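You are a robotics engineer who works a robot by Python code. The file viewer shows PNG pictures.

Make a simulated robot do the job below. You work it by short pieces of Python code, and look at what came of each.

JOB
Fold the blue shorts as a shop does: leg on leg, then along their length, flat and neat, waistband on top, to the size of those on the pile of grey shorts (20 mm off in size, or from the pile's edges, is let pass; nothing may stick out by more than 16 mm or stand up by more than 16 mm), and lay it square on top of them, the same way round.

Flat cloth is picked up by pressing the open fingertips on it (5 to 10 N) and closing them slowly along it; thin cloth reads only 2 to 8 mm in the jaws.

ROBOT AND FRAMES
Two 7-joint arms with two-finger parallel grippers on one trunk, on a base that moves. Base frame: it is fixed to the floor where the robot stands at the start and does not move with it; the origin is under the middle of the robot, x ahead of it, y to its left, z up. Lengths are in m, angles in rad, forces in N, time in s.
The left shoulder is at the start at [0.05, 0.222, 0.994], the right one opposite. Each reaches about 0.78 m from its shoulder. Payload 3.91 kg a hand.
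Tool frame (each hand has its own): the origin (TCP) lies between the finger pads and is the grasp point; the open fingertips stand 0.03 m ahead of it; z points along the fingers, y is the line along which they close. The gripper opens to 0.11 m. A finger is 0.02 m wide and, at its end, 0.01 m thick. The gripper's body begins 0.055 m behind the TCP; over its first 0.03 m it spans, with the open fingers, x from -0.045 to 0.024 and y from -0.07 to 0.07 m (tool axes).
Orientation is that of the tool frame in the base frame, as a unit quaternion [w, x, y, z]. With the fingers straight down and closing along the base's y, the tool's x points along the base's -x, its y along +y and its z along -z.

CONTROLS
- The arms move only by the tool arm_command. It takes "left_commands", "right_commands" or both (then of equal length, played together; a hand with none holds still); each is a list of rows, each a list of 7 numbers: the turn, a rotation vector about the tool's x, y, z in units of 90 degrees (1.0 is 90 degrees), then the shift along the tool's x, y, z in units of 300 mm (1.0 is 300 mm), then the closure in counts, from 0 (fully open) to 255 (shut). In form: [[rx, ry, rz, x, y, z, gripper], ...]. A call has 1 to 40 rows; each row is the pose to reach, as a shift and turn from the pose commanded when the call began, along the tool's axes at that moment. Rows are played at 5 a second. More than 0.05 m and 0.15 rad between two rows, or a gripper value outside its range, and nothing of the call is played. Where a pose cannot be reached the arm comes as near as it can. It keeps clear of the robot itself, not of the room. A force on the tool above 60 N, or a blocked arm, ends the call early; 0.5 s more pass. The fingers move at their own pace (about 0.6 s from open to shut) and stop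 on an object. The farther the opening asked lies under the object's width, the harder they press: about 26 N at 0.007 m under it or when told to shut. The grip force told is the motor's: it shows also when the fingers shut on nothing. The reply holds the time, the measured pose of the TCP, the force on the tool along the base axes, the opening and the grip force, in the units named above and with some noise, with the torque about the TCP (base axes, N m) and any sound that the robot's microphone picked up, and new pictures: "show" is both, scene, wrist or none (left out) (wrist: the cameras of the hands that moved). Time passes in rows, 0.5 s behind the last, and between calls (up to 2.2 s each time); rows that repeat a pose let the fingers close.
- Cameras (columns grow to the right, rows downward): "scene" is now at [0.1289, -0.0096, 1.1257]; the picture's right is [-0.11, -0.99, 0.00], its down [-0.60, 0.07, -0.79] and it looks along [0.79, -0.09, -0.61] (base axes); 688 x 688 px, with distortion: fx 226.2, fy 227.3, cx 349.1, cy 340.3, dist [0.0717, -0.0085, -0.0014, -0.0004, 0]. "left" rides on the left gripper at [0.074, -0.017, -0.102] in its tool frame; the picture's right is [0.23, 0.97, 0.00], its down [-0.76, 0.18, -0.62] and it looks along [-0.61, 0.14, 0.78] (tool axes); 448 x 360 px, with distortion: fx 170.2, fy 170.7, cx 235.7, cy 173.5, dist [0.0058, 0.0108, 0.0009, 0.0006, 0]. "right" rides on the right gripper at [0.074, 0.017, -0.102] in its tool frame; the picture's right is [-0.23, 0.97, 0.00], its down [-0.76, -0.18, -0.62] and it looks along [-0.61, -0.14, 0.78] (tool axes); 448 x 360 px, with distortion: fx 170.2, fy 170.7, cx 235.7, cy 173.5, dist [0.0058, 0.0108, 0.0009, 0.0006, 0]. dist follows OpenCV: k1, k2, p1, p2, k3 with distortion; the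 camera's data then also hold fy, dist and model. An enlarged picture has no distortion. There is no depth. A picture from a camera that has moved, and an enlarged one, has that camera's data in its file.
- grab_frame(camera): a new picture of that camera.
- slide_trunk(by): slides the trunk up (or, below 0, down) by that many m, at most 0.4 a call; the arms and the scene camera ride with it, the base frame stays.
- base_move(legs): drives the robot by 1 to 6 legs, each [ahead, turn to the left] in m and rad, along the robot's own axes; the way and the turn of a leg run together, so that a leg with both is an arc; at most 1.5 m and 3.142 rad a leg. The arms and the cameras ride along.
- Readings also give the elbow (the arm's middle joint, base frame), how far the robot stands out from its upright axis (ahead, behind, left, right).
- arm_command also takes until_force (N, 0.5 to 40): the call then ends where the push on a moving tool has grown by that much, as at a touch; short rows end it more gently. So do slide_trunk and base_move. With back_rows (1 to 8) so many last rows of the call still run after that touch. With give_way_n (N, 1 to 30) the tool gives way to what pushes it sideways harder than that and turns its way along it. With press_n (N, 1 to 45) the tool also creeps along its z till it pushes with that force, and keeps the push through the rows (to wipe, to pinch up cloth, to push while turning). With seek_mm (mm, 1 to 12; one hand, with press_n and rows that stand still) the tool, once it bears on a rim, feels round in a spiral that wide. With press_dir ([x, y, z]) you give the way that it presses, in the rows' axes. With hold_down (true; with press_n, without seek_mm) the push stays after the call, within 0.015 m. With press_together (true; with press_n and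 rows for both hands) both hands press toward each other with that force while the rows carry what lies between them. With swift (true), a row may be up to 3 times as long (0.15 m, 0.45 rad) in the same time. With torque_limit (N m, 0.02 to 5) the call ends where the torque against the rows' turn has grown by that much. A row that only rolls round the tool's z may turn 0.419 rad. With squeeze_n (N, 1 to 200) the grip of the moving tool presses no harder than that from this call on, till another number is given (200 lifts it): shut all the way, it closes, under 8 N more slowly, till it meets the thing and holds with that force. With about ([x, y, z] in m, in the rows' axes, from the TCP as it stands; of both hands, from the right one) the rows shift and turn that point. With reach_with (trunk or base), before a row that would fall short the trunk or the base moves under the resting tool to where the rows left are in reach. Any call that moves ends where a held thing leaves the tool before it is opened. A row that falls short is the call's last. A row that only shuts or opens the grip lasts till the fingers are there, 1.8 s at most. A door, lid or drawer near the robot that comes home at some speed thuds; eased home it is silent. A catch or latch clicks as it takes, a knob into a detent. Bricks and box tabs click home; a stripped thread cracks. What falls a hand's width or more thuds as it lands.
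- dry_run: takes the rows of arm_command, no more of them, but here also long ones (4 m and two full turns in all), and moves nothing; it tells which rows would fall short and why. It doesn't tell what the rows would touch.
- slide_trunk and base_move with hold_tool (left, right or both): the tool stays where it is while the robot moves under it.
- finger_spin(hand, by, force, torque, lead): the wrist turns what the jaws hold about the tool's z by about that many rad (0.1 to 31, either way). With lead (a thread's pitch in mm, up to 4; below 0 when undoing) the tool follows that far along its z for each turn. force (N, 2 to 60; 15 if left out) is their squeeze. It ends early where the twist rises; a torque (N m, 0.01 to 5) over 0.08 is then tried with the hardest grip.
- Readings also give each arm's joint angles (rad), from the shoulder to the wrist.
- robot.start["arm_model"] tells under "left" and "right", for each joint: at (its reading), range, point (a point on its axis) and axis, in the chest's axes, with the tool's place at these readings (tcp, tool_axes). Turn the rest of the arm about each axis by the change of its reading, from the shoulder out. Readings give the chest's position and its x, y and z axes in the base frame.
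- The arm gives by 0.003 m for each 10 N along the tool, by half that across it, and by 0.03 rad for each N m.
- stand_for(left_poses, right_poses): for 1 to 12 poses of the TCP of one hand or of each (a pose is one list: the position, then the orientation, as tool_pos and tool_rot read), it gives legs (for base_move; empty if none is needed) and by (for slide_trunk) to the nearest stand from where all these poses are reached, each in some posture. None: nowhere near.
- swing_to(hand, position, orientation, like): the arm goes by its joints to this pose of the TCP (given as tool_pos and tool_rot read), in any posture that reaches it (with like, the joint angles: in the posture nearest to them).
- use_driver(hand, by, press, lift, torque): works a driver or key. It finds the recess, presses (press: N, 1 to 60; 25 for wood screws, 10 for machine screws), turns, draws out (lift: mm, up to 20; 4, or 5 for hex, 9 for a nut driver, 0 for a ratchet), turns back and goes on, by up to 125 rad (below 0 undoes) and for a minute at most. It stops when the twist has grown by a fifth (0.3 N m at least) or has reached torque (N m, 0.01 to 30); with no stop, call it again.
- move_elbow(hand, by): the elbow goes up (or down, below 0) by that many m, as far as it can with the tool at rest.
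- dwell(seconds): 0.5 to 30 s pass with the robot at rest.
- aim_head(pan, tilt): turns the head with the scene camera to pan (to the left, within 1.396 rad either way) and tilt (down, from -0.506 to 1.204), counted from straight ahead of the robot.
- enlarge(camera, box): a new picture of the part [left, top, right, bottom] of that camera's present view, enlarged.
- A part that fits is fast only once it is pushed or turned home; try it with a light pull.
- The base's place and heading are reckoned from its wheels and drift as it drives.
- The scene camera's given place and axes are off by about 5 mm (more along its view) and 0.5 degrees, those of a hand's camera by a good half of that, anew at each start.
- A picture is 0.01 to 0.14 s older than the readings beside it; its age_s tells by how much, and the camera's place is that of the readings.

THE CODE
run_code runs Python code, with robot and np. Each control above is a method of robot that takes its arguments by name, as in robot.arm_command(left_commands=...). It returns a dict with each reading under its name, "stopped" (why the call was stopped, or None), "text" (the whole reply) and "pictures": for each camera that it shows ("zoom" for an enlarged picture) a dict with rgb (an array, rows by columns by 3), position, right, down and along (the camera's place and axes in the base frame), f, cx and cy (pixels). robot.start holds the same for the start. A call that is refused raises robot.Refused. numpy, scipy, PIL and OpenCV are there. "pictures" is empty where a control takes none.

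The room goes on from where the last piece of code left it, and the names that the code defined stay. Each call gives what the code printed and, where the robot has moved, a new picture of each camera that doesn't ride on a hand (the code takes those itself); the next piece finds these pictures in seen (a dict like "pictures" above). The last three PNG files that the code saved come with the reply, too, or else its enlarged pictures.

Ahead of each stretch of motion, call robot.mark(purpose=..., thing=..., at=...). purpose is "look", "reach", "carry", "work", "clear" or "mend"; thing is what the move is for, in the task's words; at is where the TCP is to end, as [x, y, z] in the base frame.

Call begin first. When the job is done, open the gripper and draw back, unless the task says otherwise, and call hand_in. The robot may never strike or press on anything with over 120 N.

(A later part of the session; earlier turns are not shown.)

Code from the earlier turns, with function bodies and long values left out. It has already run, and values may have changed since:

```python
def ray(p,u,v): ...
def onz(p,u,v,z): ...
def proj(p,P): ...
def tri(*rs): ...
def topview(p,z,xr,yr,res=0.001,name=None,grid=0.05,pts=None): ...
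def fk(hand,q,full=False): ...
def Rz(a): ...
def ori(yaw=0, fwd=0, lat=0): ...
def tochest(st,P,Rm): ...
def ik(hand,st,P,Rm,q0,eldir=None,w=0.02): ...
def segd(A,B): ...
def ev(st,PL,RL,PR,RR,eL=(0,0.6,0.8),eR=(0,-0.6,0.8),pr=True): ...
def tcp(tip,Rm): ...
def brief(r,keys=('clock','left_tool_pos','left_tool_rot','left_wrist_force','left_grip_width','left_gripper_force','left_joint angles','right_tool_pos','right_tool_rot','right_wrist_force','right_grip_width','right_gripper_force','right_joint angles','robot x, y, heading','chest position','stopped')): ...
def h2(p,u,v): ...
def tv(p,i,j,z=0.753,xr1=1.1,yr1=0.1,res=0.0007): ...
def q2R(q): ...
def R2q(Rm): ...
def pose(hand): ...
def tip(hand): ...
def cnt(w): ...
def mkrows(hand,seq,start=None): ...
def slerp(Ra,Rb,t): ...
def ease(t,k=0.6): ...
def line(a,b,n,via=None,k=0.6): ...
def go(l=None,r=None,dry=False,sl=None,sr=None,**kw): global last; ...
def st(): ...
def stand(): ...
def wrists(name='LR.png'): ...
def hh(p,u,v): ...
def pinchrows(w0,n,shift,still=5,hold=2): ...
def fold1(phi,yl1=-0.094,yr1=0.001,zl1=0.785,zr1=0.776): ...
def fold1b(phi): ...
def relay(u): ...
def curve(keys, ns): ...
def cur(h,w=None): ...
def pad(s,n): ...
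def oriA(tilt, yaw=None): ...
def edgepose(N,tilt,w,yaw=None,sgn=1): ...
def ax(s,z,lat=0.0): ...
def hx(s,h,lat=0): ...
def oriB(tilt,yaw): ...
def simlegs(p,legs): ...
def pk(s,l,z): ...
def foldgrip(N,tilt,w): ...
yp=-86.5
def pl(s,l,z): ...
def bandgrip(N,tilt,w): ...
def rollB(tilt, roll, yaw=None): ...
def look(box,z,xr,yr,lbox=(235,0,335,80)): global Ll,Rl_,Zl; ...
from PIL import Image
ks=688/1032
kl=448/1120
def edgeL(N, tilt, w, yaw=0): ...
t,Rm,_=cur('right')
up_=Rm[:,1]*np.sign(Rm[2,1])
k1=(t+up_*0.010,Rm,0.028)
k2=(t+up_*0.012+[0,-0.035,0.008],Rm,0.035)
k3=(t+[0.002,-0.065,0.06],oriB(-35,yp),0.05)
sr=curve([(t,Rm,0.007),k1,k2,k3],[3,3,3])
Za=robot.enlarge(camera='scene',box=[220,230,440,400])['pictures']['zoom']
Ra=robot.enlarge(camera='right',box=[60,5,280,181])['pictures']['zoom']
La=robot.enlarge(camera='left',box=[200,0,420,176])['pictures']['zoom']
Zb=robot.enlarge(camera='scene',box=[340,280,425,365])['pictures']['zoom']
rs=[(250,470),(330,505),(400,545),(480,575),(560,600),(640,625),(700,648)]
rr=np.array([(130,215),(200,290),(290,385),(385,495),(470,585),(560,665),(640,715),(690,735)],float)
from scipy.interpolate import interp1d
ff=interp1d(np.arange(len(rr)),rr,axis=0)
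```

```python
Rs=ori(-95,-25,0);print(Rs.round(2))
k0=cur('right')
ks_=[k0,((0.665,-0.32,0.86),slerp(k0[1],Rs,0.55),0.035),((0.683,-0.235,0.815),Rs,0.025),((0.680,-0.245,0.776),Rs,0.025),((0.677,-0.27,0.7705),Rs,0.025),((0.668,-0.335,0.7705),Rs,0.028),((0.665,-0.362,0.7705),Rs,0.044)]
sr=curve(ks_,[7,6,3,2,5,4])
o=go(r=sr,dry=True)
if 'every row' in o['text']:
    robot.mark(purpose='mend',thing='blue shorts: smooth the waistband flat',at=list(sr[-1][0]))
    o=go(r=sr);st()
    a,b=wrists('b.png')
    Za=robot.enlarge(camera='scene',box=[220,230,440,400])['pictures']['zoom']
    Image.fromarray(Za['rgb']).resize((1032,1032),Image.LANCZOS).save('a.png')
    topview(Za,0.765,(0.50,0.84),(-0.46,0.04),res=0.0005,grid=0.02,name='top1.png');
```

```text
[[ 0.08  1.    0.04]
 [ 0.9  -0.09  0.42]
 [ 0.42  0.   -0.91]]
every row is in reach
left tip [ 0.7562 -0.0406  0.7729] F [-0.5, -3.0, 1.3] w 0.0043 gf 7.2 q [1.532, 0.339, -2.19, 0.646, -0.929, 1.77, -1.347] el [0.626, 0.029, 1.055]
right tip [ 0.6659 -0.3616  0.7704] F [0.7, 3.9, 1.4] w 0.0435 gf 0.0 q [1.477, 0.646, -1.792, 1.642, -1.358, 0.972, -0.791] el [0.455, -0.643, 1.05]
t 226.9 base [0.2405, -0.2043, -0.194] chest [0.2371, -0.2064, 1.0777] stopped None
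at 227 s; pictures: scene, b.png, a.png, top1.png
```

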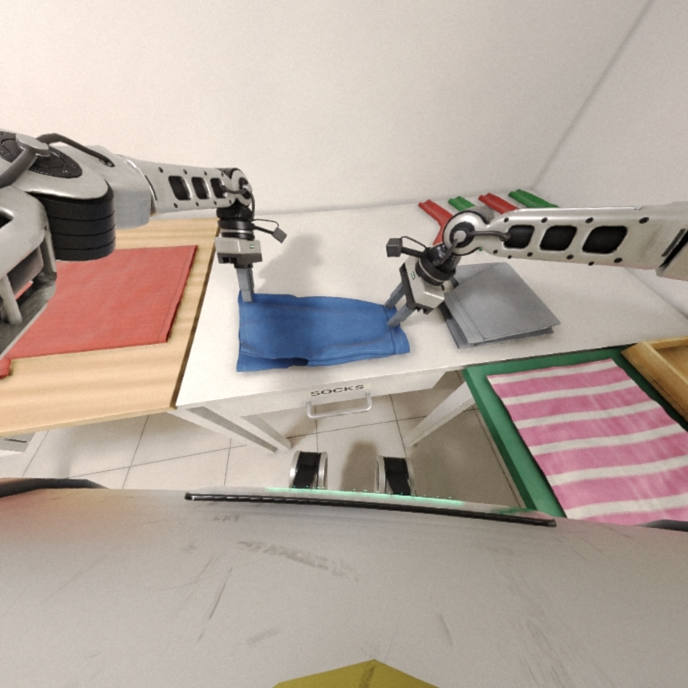

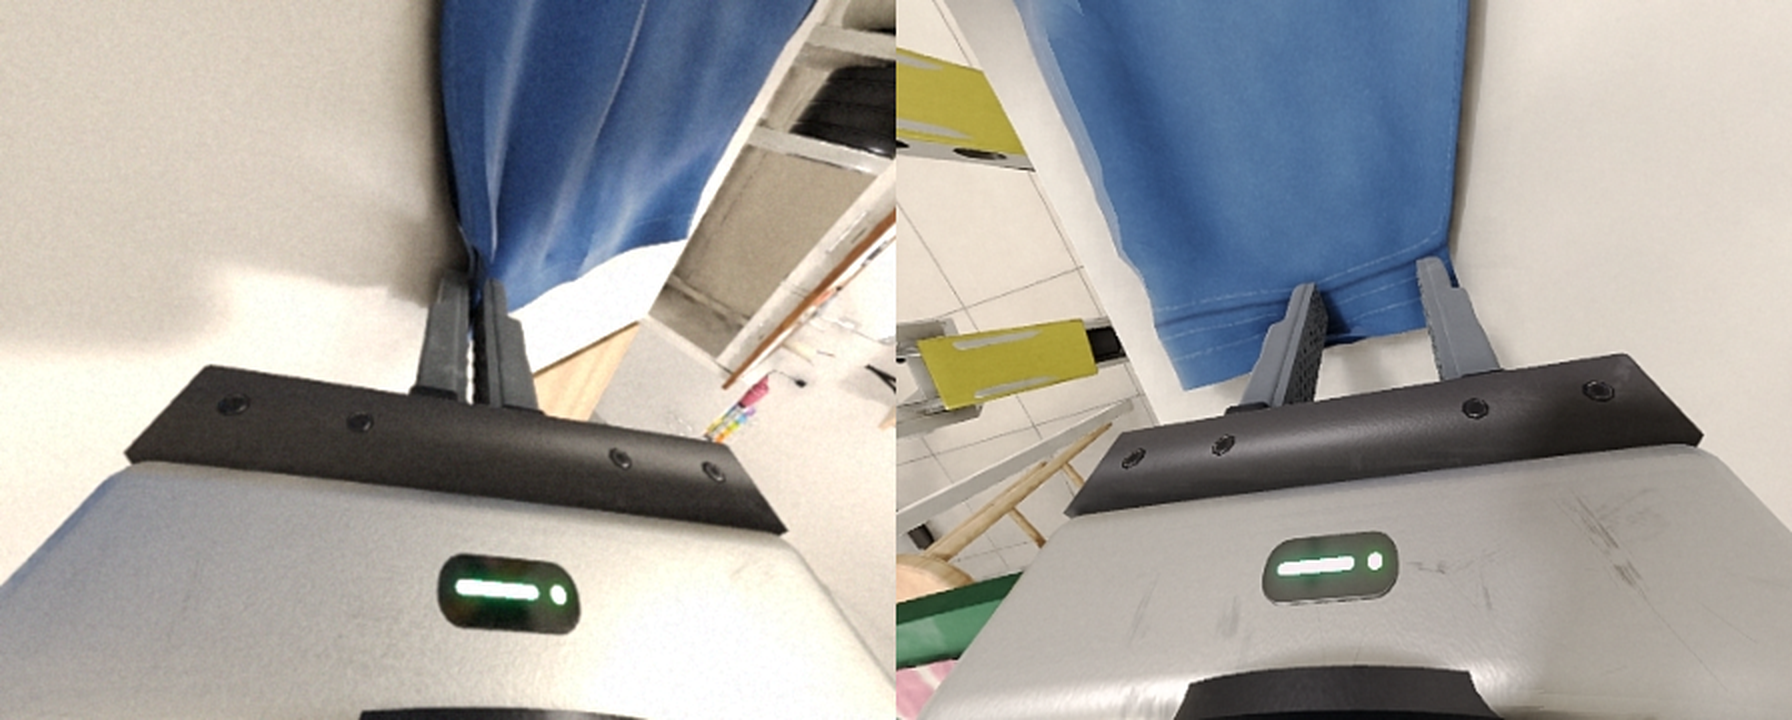

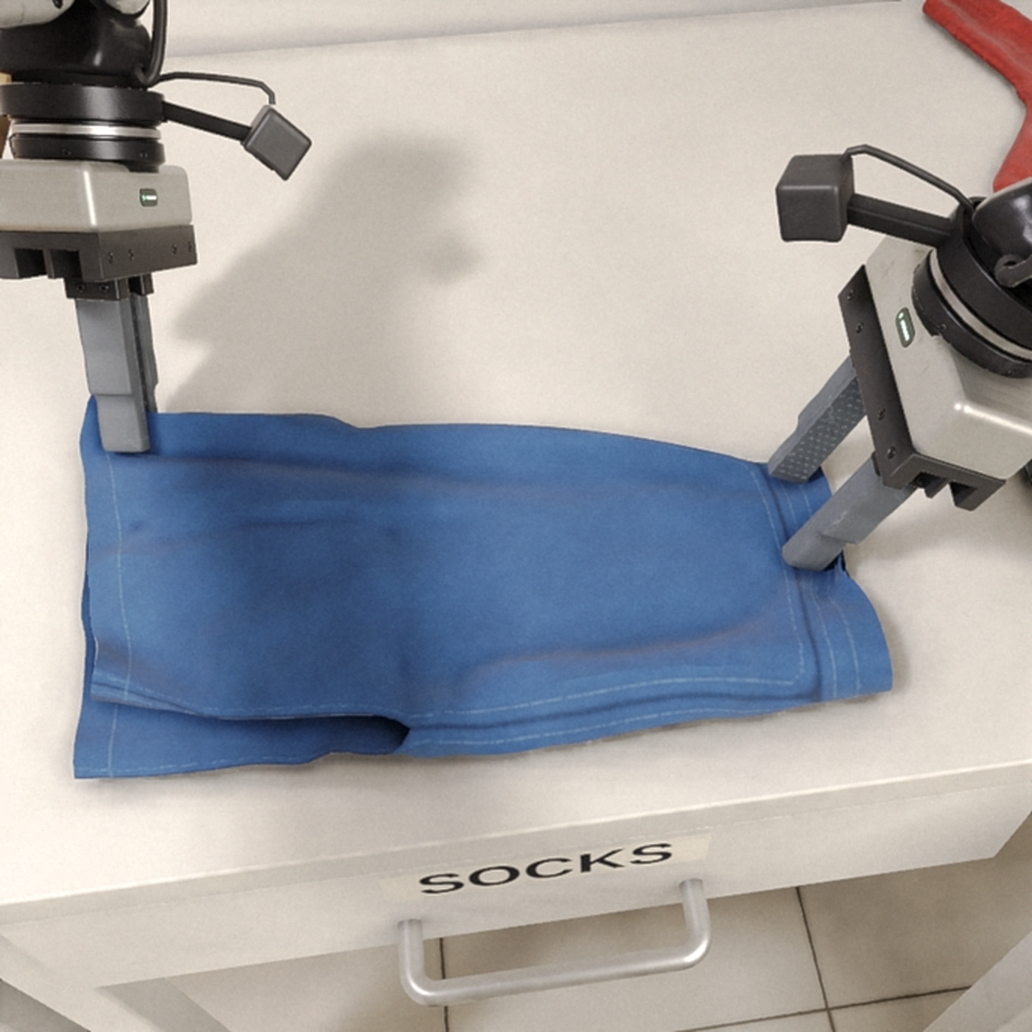

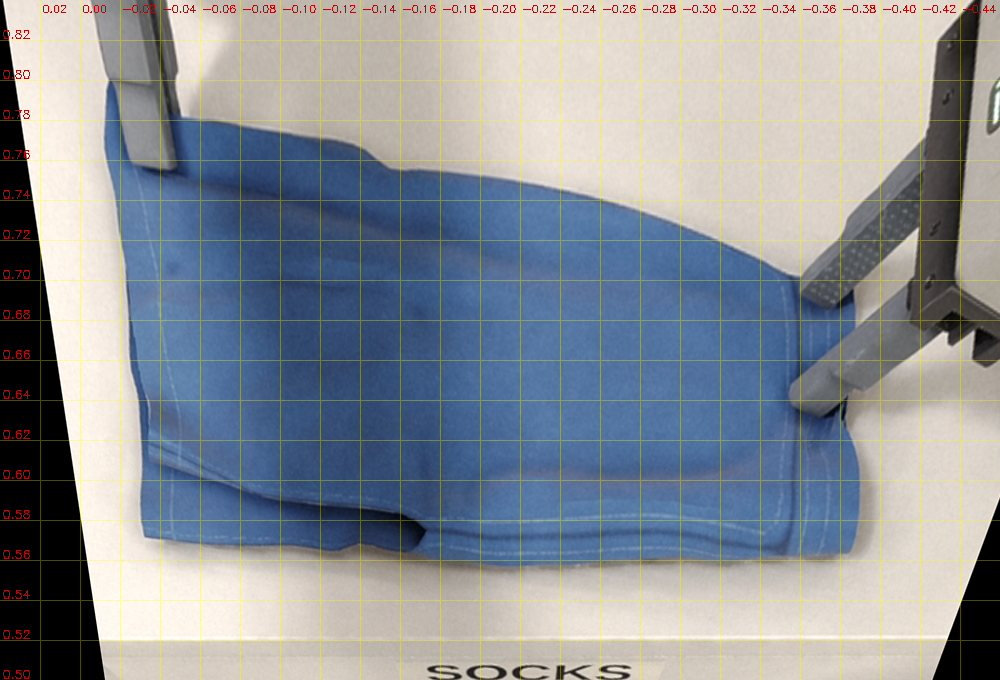

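```python
st()
Ra=robot.enlarge(camera='right',box=[110,70,330,246])['pictures']['zoom']
Image.fromarray(Ra['rgb']).resize((1120,895),Image.LANCZOS).save('c.png')
La=robot.enlarge(camera='left',box=[200,0,420,176])['pictures']['zoom']
Image.fromarray(La['rgb']).resize((1120,895),Image.LANCZOS).save('b.png')
Zb=robot.enlarge(camera='scene',box=[225,275,335,385])['pictures']['zoom']
Image.fromarray(Zb['rgb']).resize((1032,1032),Image.LANCZOS).save('a.png')
```

```text
left tip [ 0.7562 -0.0406  0.7729] F [-0.5, -3.0, 1.3] w 0.0043 gf 7.2 q [1.532, 0.339, -2.19, 0.646, -0.929, 1.77, -1.347] el [0.626, 0.029, 1.055]
right tip [ 0.6659 -0.3616  0.7704] F [0.7, 3.9, 1.4] w 0.0435 gf 0.0 q [1.477, 0.646, -1.792, 1.642, -1.358, 0.972, -0.791] el [0.455, -0.643, 1.05]
t 226.9 base [0.2405, -0.2043, -0.194] chest [0.2371, -0.2064, 1.0777] stopped None
at 227 s; pictures: c.png, b.png, a.png
```

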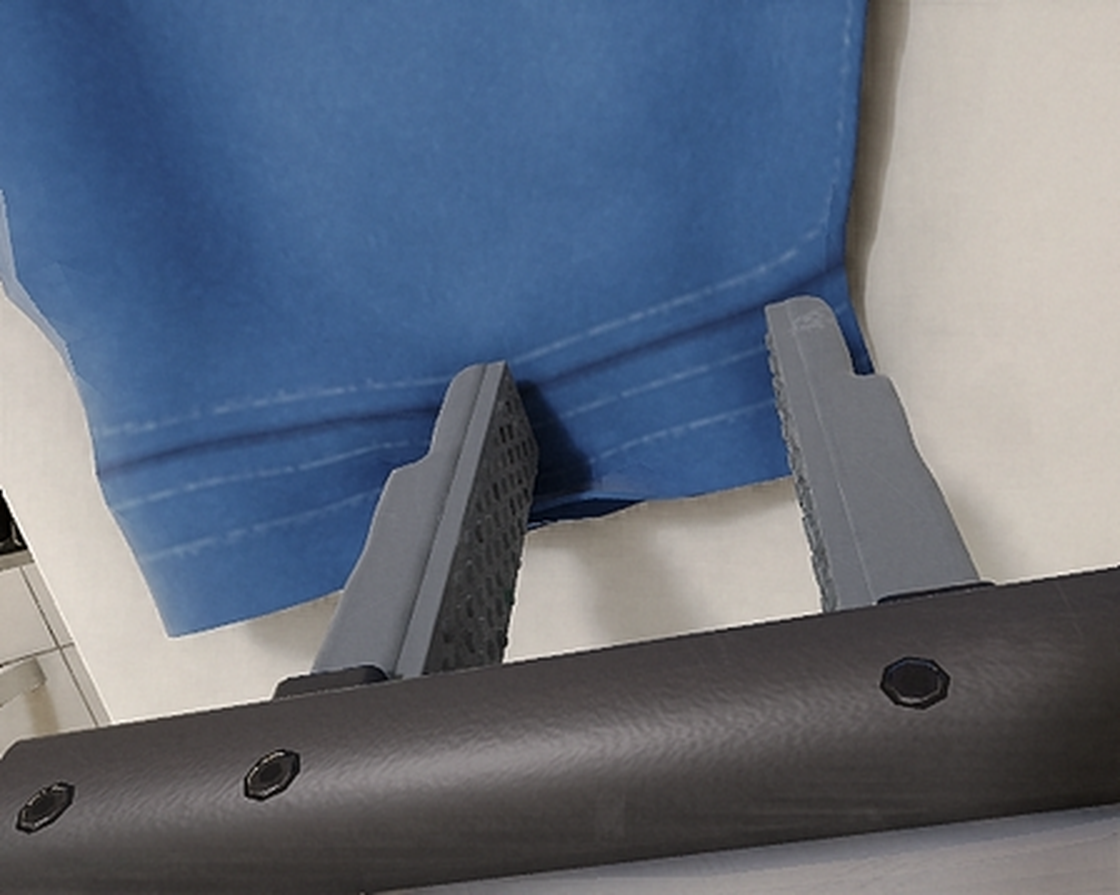

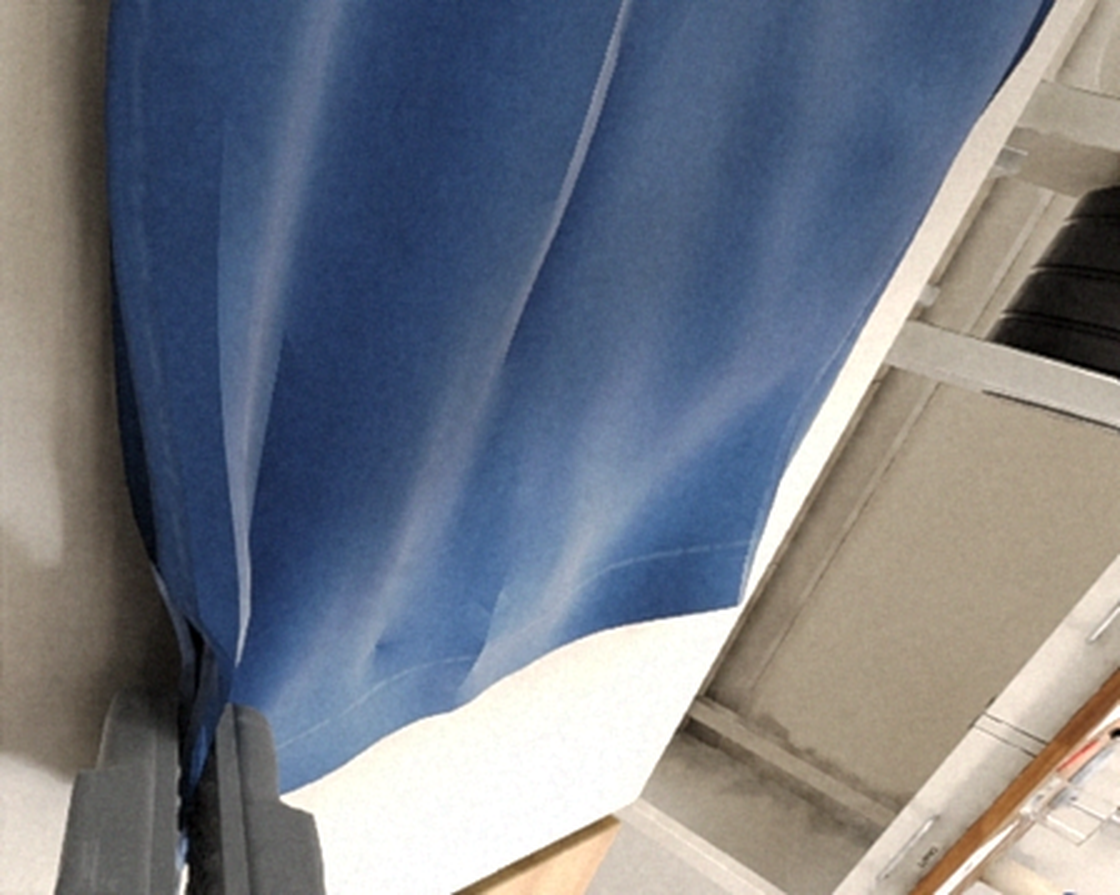

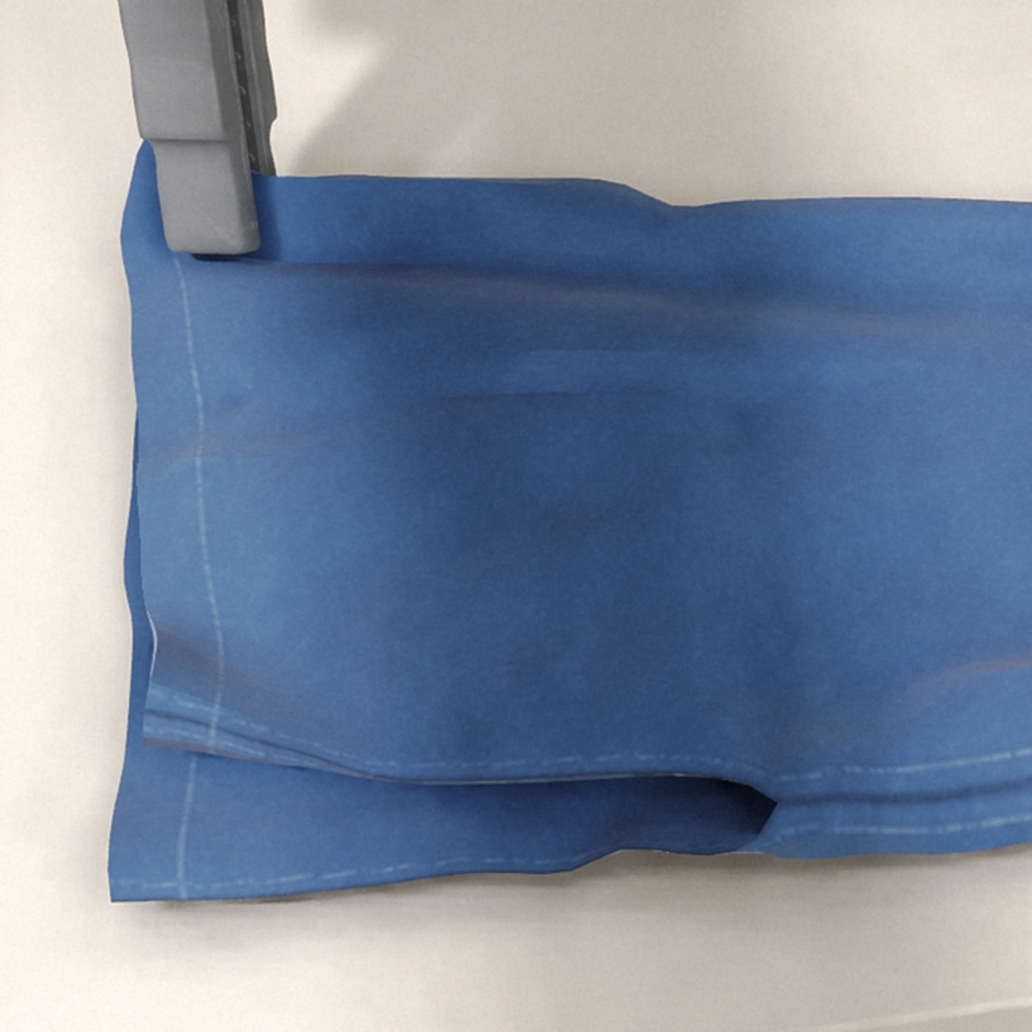

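```python
k0=cur('right',0.044)
Rx_=ori(180,-32,0);print(Rx_.round(2))
ks_=[k0,((0.665,-0.374,0.7695),k0[1],0.046),((0.665,-0.378,0.785),k0[1],0.048),((0.675,-0.27,0.84),slerp(k0[1],Rx_,0.5),0.055),((0.708,-0.108,0.808),Rx_,0.06),((0.704,-0.102,0.776),Rx_,0.06),((0.685,-0.101,0.771),Rx_,0.06),((0.592,-0.098,0.771),Rx_,0.06),((0.578,-0.098,0.79),Rx_,0.06)]
sr=curve(ks_,[2,2,6,7,3,2,7,2])
o=go(r=sr,dry=True)
if 'every row' in o['text']:
    robot.mark(purpose='mend',thing='blue shorts: smooth the top leg toward its inner edge',at=list(sr[-1][0]))
    o=go(r=sr);st()
    a,b=wrists('b.png')
    Za=robot.enlarge(camera='scene',box=[220,230,440,400])['pictures']['zoom']
    Image.fromarray(Za['rgb']).resize((1032,1032),Image.LANCZOS).save('a.png')
    topview(Za,0.765,(0.50,0.84),(-0.46,0.04),res=0.0005,grid=0.02,name='top1.png');
```

```text
[[ 0.85 -0.    0.53]
 [-0.   -1.   -0.  ]
 [ 0.53  0.   -0.85]]
every row is in reach
left tip [ 0.7563 -0.0402  0.7728] F [-1.3, -2.1, 0.8] w 0.0043 gf 7.2 q [1.534, 0.34, -2.19, 0.648, -0.929, 1.77, -1.347] el [0.626, 0.029, 1.055]
right tip [ 0.5779 -0.0986  0.7894] F [-0.4, 3.0, -0.4] w 0.0594 gf 0.1 q [1.499, -0.358, -1.869, 1.716, -2.203, 1.524, 1.988] el [0.533, -0.367, 1.052]
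t 233.6 base [0.2405, -0.2043, -0.194] chest [0.2373, -0.2064, 1.0771] stopped None
at 234 s; pictures: scene, b.png, a.png, top1.png
```

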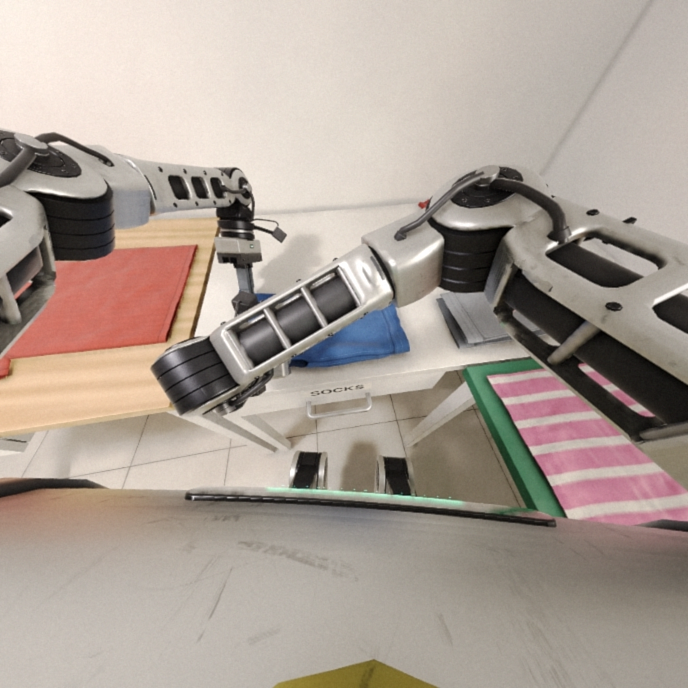

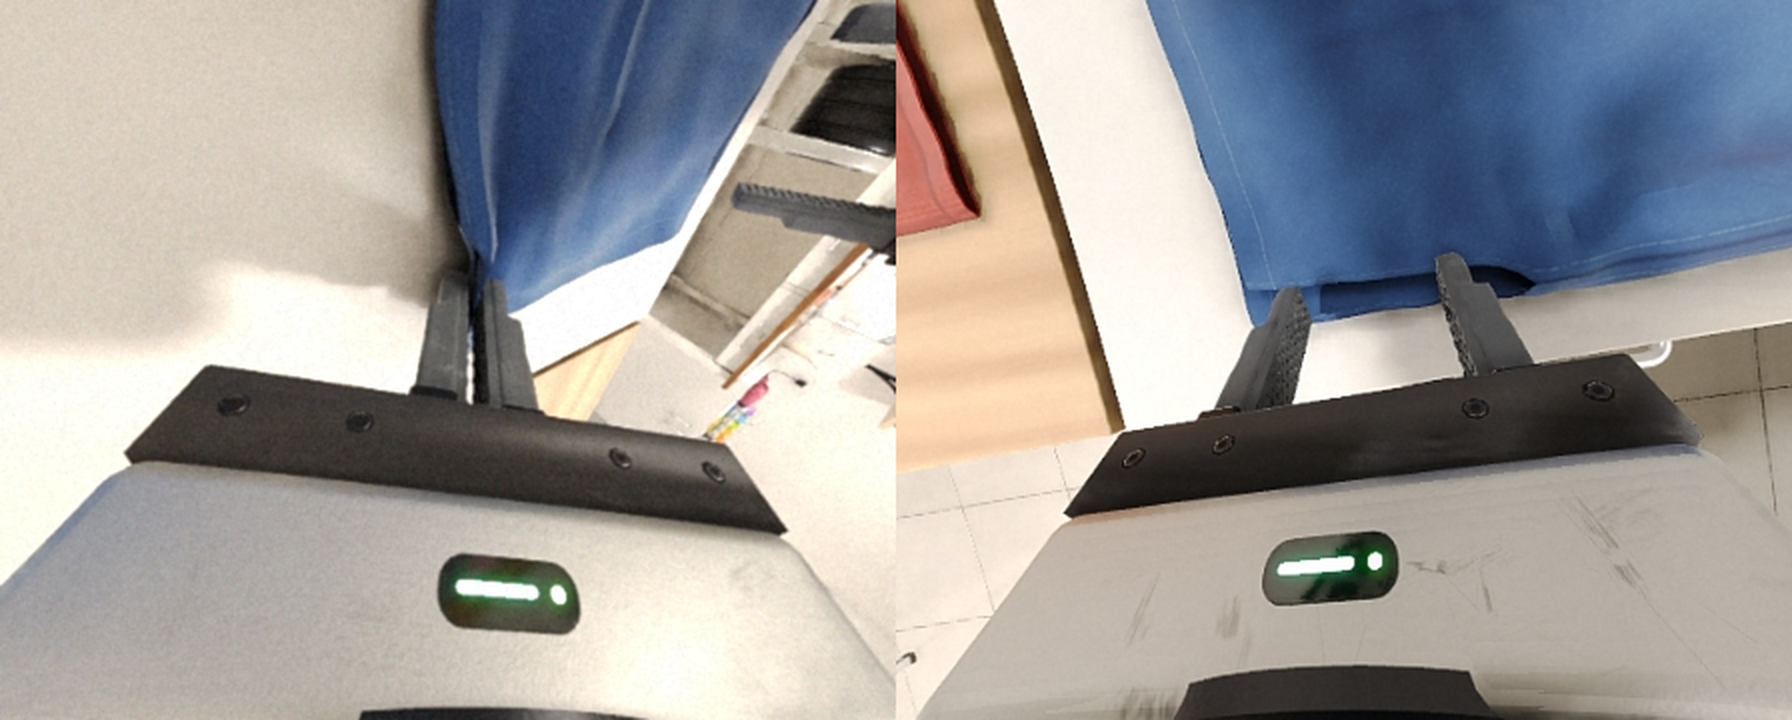

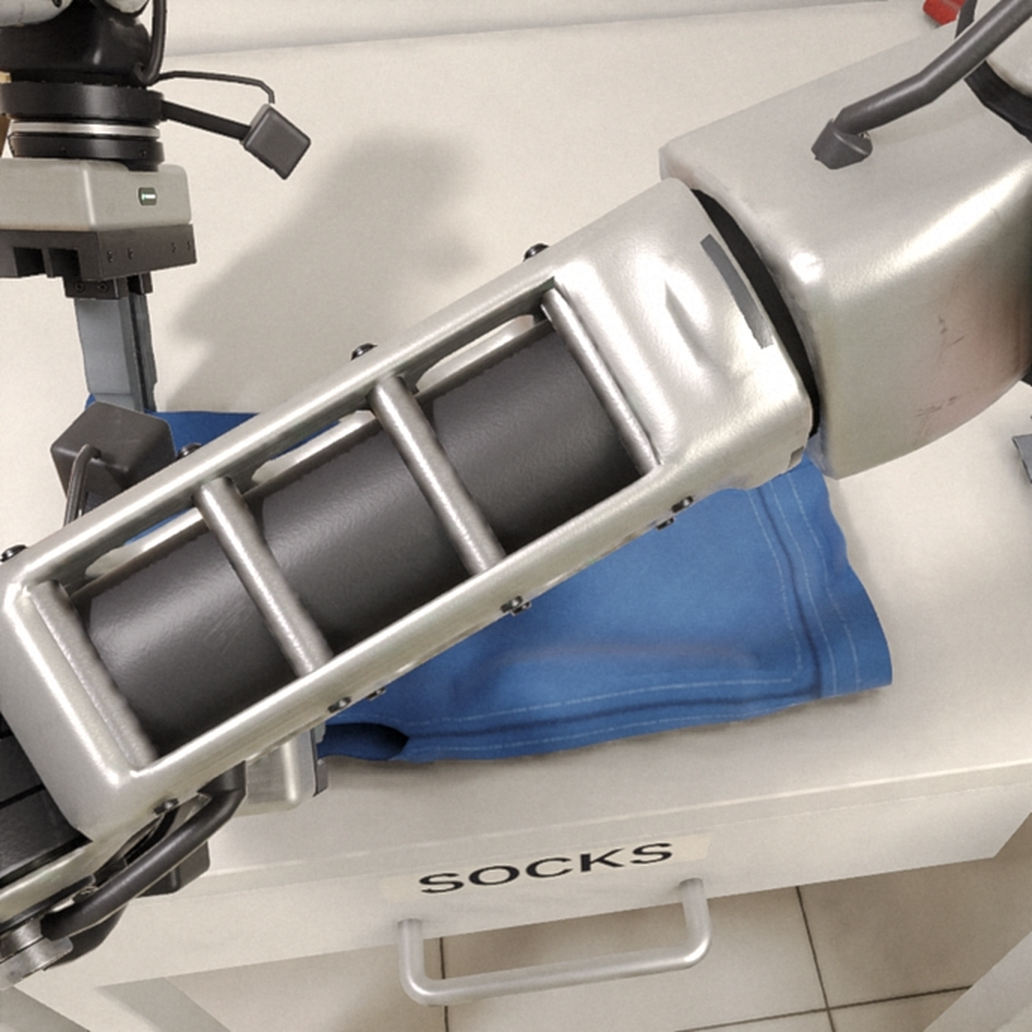

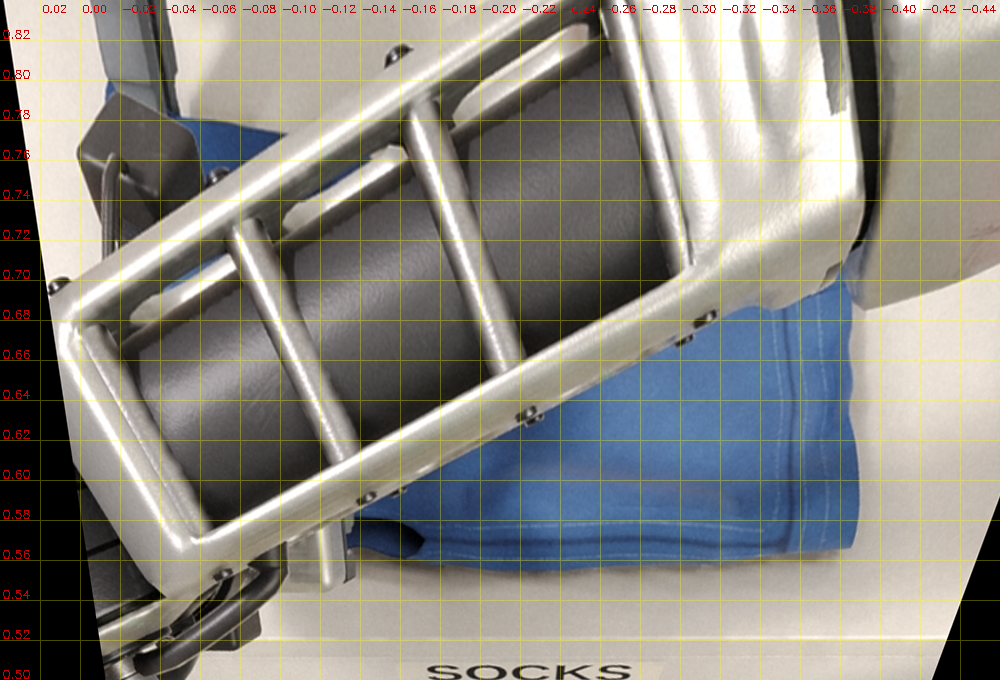

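```python
t,Rm,_=cur('left');d_=np.array([np.cos(np.radians(-10)),np.sin(np.radians(-10)),0])
Nl=t-0.002*d_;Nl[2]=0.7715
kl_=[(t,Rm,0.004),edgeL(Nl,-22,0.022,-10),edgeL(Nl+[0,0,-0.002],-5,0.05,-10),edgeL(Nl+0.024*d_+[0,0,-0.0025],-4,0.05,-10),edgeL(Nl+0.03*d_+[0,0.005,0.03],-4,0.05,-10),((0.74,0.05,0.86),ori(82,-35,0),0.055)]
sl=curve(kl_,[2,3,3,2,6])
k0=cur('right',0.06)
kr_=[k0,((0.60,-0.15,0.84),ori(181,-24,0),0.058),((0.662,-0.385,0.85),oriB(-8,yp),0.055)]
sr=pad(curve(kr_,[4,9]),len(sl))
o=go(l=sl,r=sr,dry=True)
if 'every row' in o['text']:
    robot.mark(purpose='clear',thing='blue shorts: hem corner; right hand on to the waistband',at=list(sl[-1][0]))
    o=go(l=sl,r=sr);st()
    a,b=wrists('b.png')
    Za=robot.enlarge(camera='scene',box=[220,230,440,400])['pictures']['zoom']
    Image.fromarray(Za['rgb']).resize((1032,1032),Image.LANCZOS).save('a.png')
    topview(Za,0.765,(0.50,0.84),(-0.46,0.04),res=0.0005,grid=0.02,name='top1.png');
```

```text
every row is in reach
left tip [0.7407 0.0504 0.8599] F [0.4, 0.9, 0.2] w 0.0534 gf 0.1 q [1.716, 1.283, -1.88, 1.456, -0.888, 1.311, -1.491] el [0.484, 0.257, 1.085]
right tip [ 0.6632 -0.3849  0.8495] F [0.2, 1.1, -1.8] w 0.0565 gf 0.2 q [1.522, 0.579, -1.536, 1.669, -1.51, 1.478, 0.826] el [0.4699, -0.628, 1.065]
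t 237.2 base [0.2405, -0.2044, -0.194] chest [0.2374, -0.2066, 1.0766] stopped None
at 237 s; pictures: scene, b.png, a.png, top1.png
```

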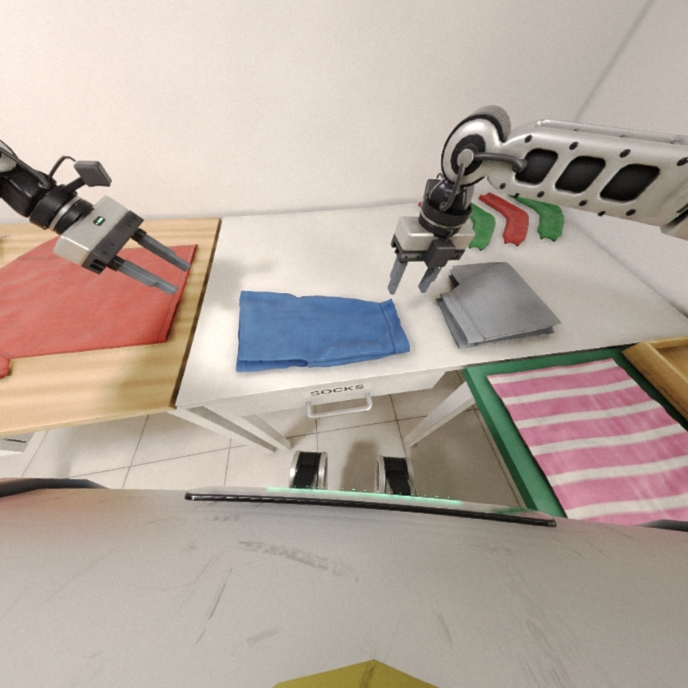

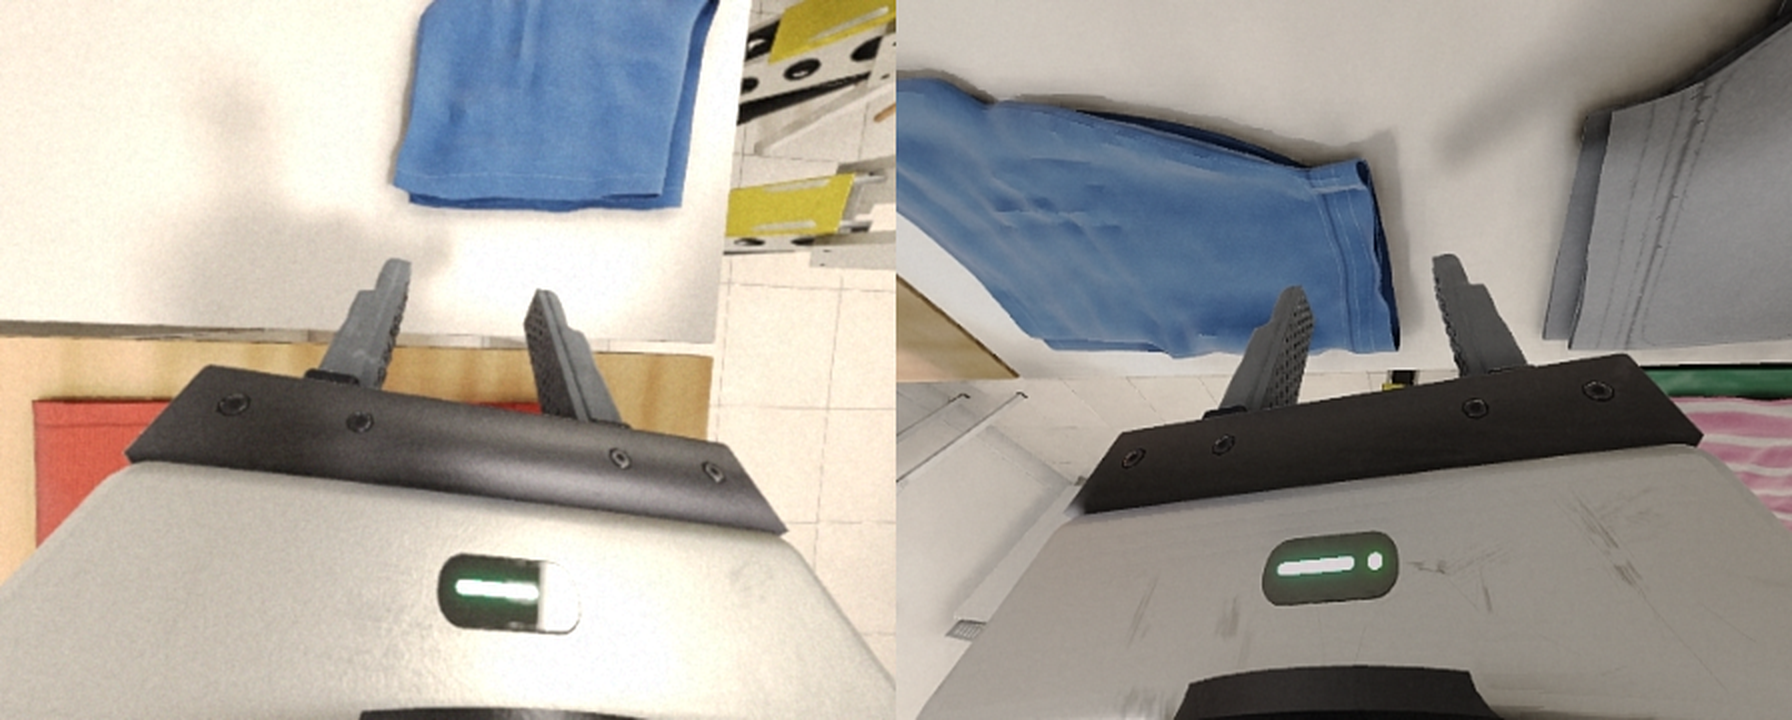

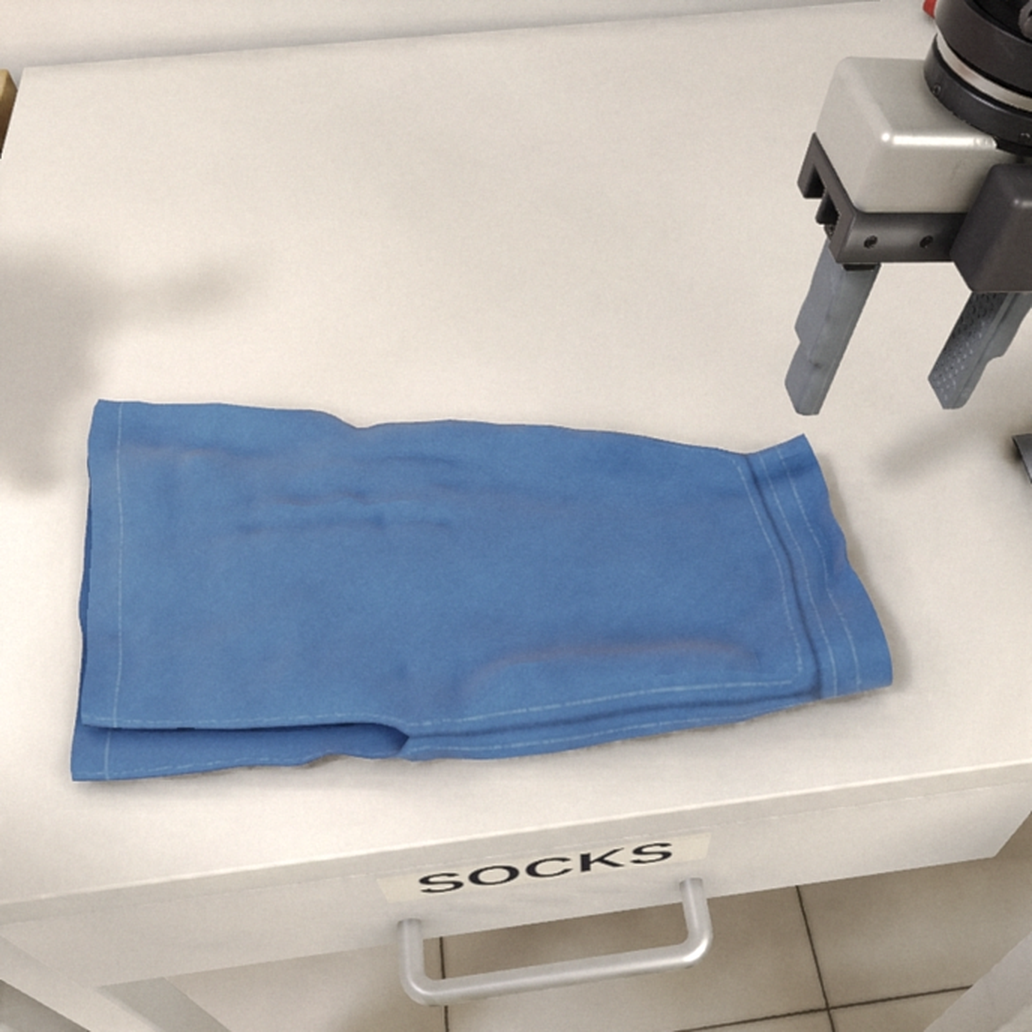

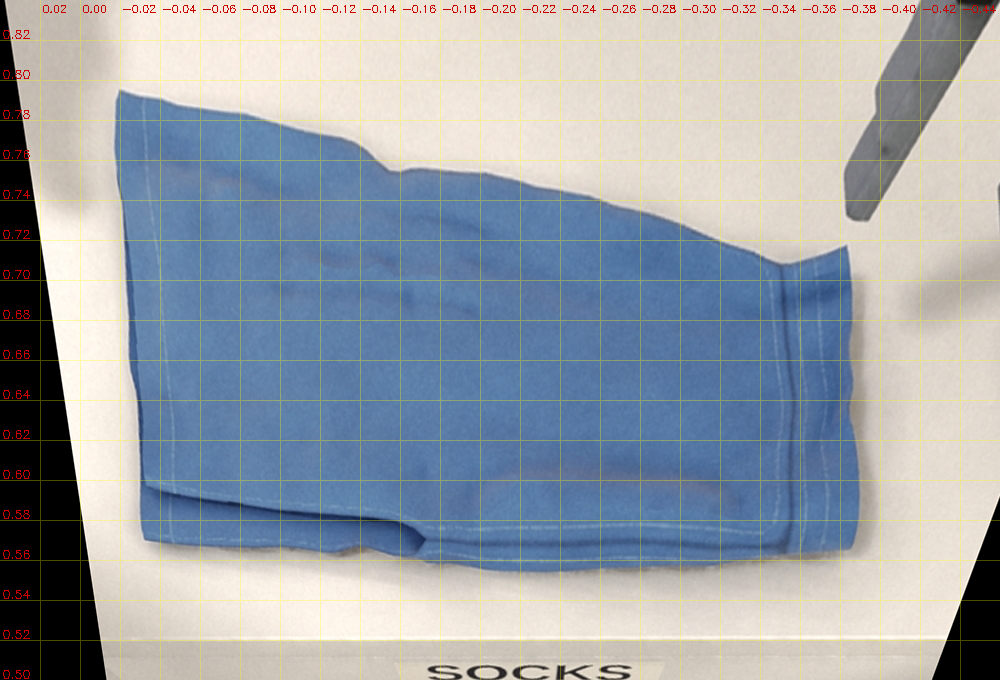

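```python
Ra=robot.enlarge(camera='right',box=[110,50,290,194])['pictures']['zoom']
Image.fromarray(Ra['rgb']).resize((1120,895),Image.LANCZOS).save('c.png')
La=robot.enlarge(camera='left',box=[185,0,375,152])['pictures']['zoom']
Image.fromarray(La['rgb']).resize((1120,895),Image.LANCZOS).save('b.png')
Zp=robot.enlarge(camera='scene',box=[425,235,575,370])['pictures']['zoom']
Image.fromarray(Zp['rgb']).resize((1032,1032),Image.LANCZOS).save('a.png')
```

```text
at 237 s; pictures: c.png, b.png, a.png
```

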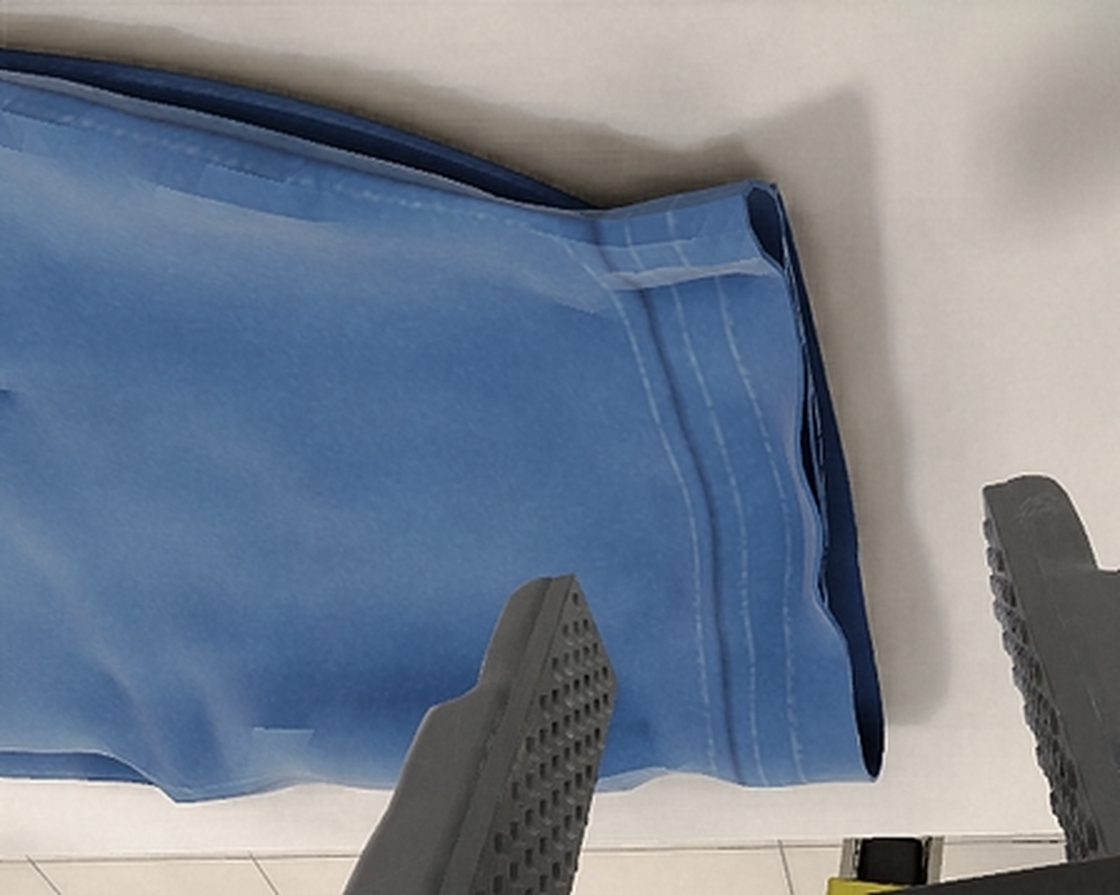

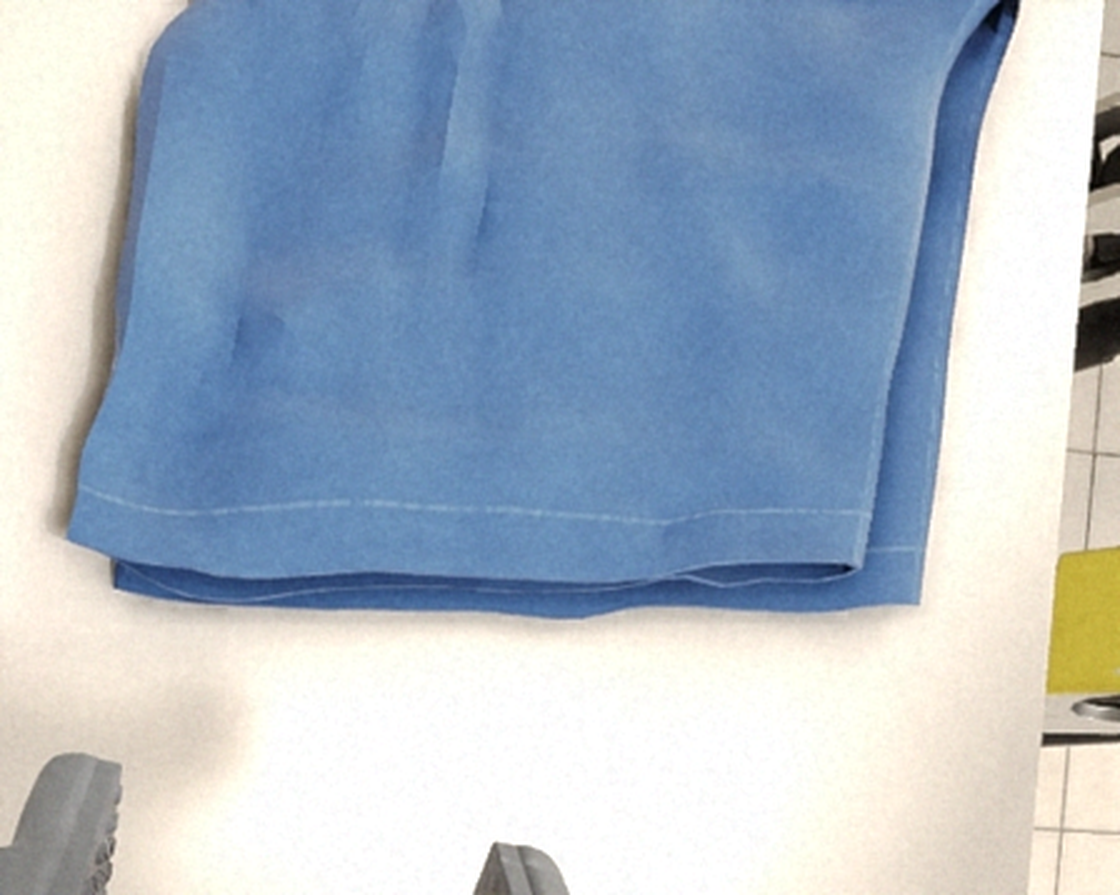

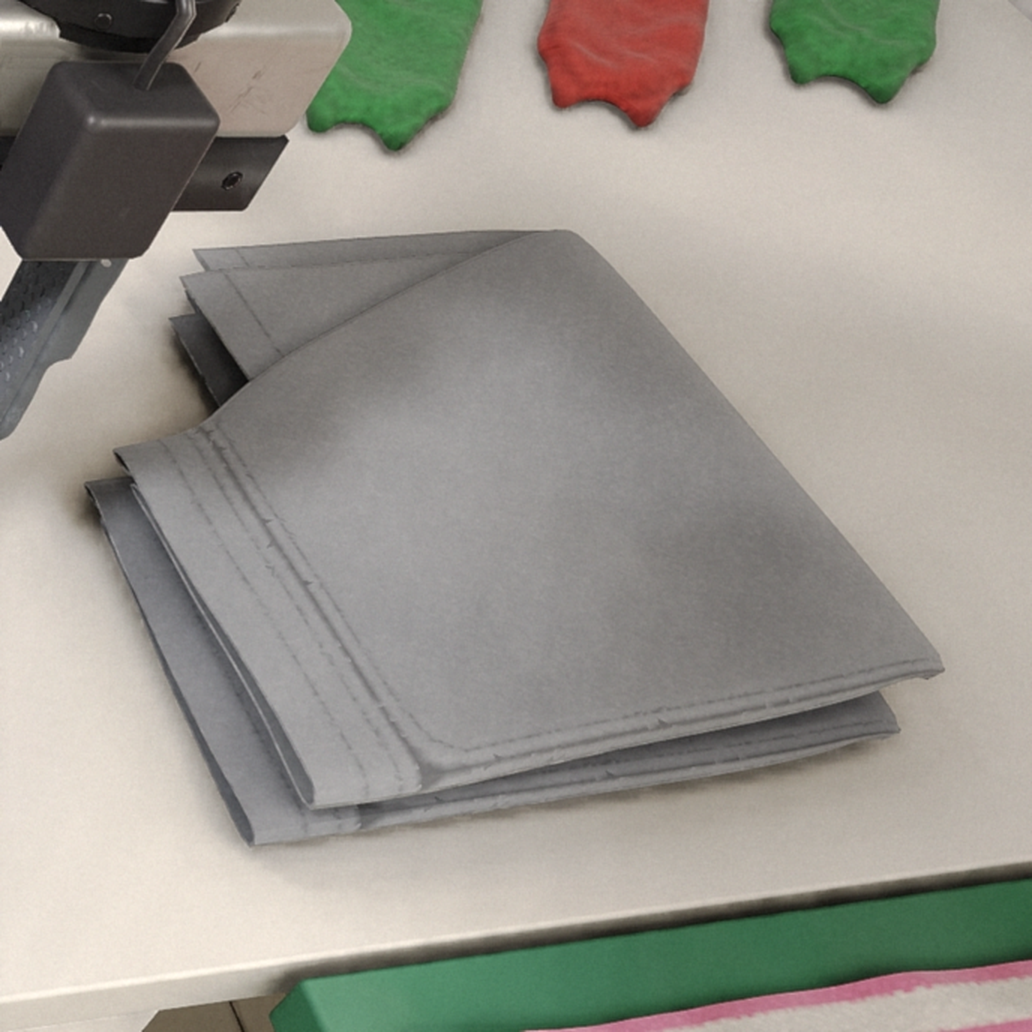

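```python
P_={}
P_['top outer hem']=tri(ray(Za,99*ks,400*ks),ray(La,68*kl,540*kl))
P_['top inner hem']=tri(ray(Za,83*ks,725*ks),ray(La,858*kl,568*kl))
P_['low inner hem']=tri(ray(Za,72*ks,780*ks),ray(La,920*kl,604*kl))
P_['band outer']=tri(ray(Za,804*ks,434*ks),ray(Ra,752*kl,183*kl))
P_['band seam']=tri(ray(Za,891*ks,684*ks),ray(Ra,872*kl,780*kl))
P_['band wave']=tri(ray(Za,847*ks,562*ks),ray(Ra,815*kl,598*kl))
P_['crotch']=tri(ray(Za,408*ks,738*ks),ray(Ra,178*kl,802*kl))
for k_,v in P_.items():print(k_,v[0].round(4),v[1])
print('low outer hem',onz(La,114*kl,590*kl,0.764).round(4))
Rb=robot.enlarge(camera='right',box=[300,20,448,190])['pictures']['zoom']
print(Rb['rgb'].shape)
Image.fromarray(Rb['rgb']).resize((Rb['rgb'].shape[1]*5//2,Rb['rgb'].shape[0]*5//2),Image.LANCZOS).save('c.png')
```

```text
top outer hem [ 0.7849 -0.0244  0.7737] [0.0001, 0.0001]
top inner hem [ 0.5926 -0.037   0.7716] [0.0003, 0.0003]
low inner hem [ 0.5702 -0.0324  0.7654] [0.0002, 0.0002]
band outer [ 0.7032 -0.3777  0.7801] [0.0001, 0.0001]
band seam [ 0.5625 -0.382   0.7717] [0.0007, 0.0007]
band wave [ 0.6227 -0.3771  0.7812] [0.0005, 0.0005]
crotch [ 0.565  -0.1742  0.7725] [0.001, 0.001]
low outer hem [ 0.7751 -0.0178  0.764 ]
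(358, 448, 3)
at 237 s; pictures: c.png
```

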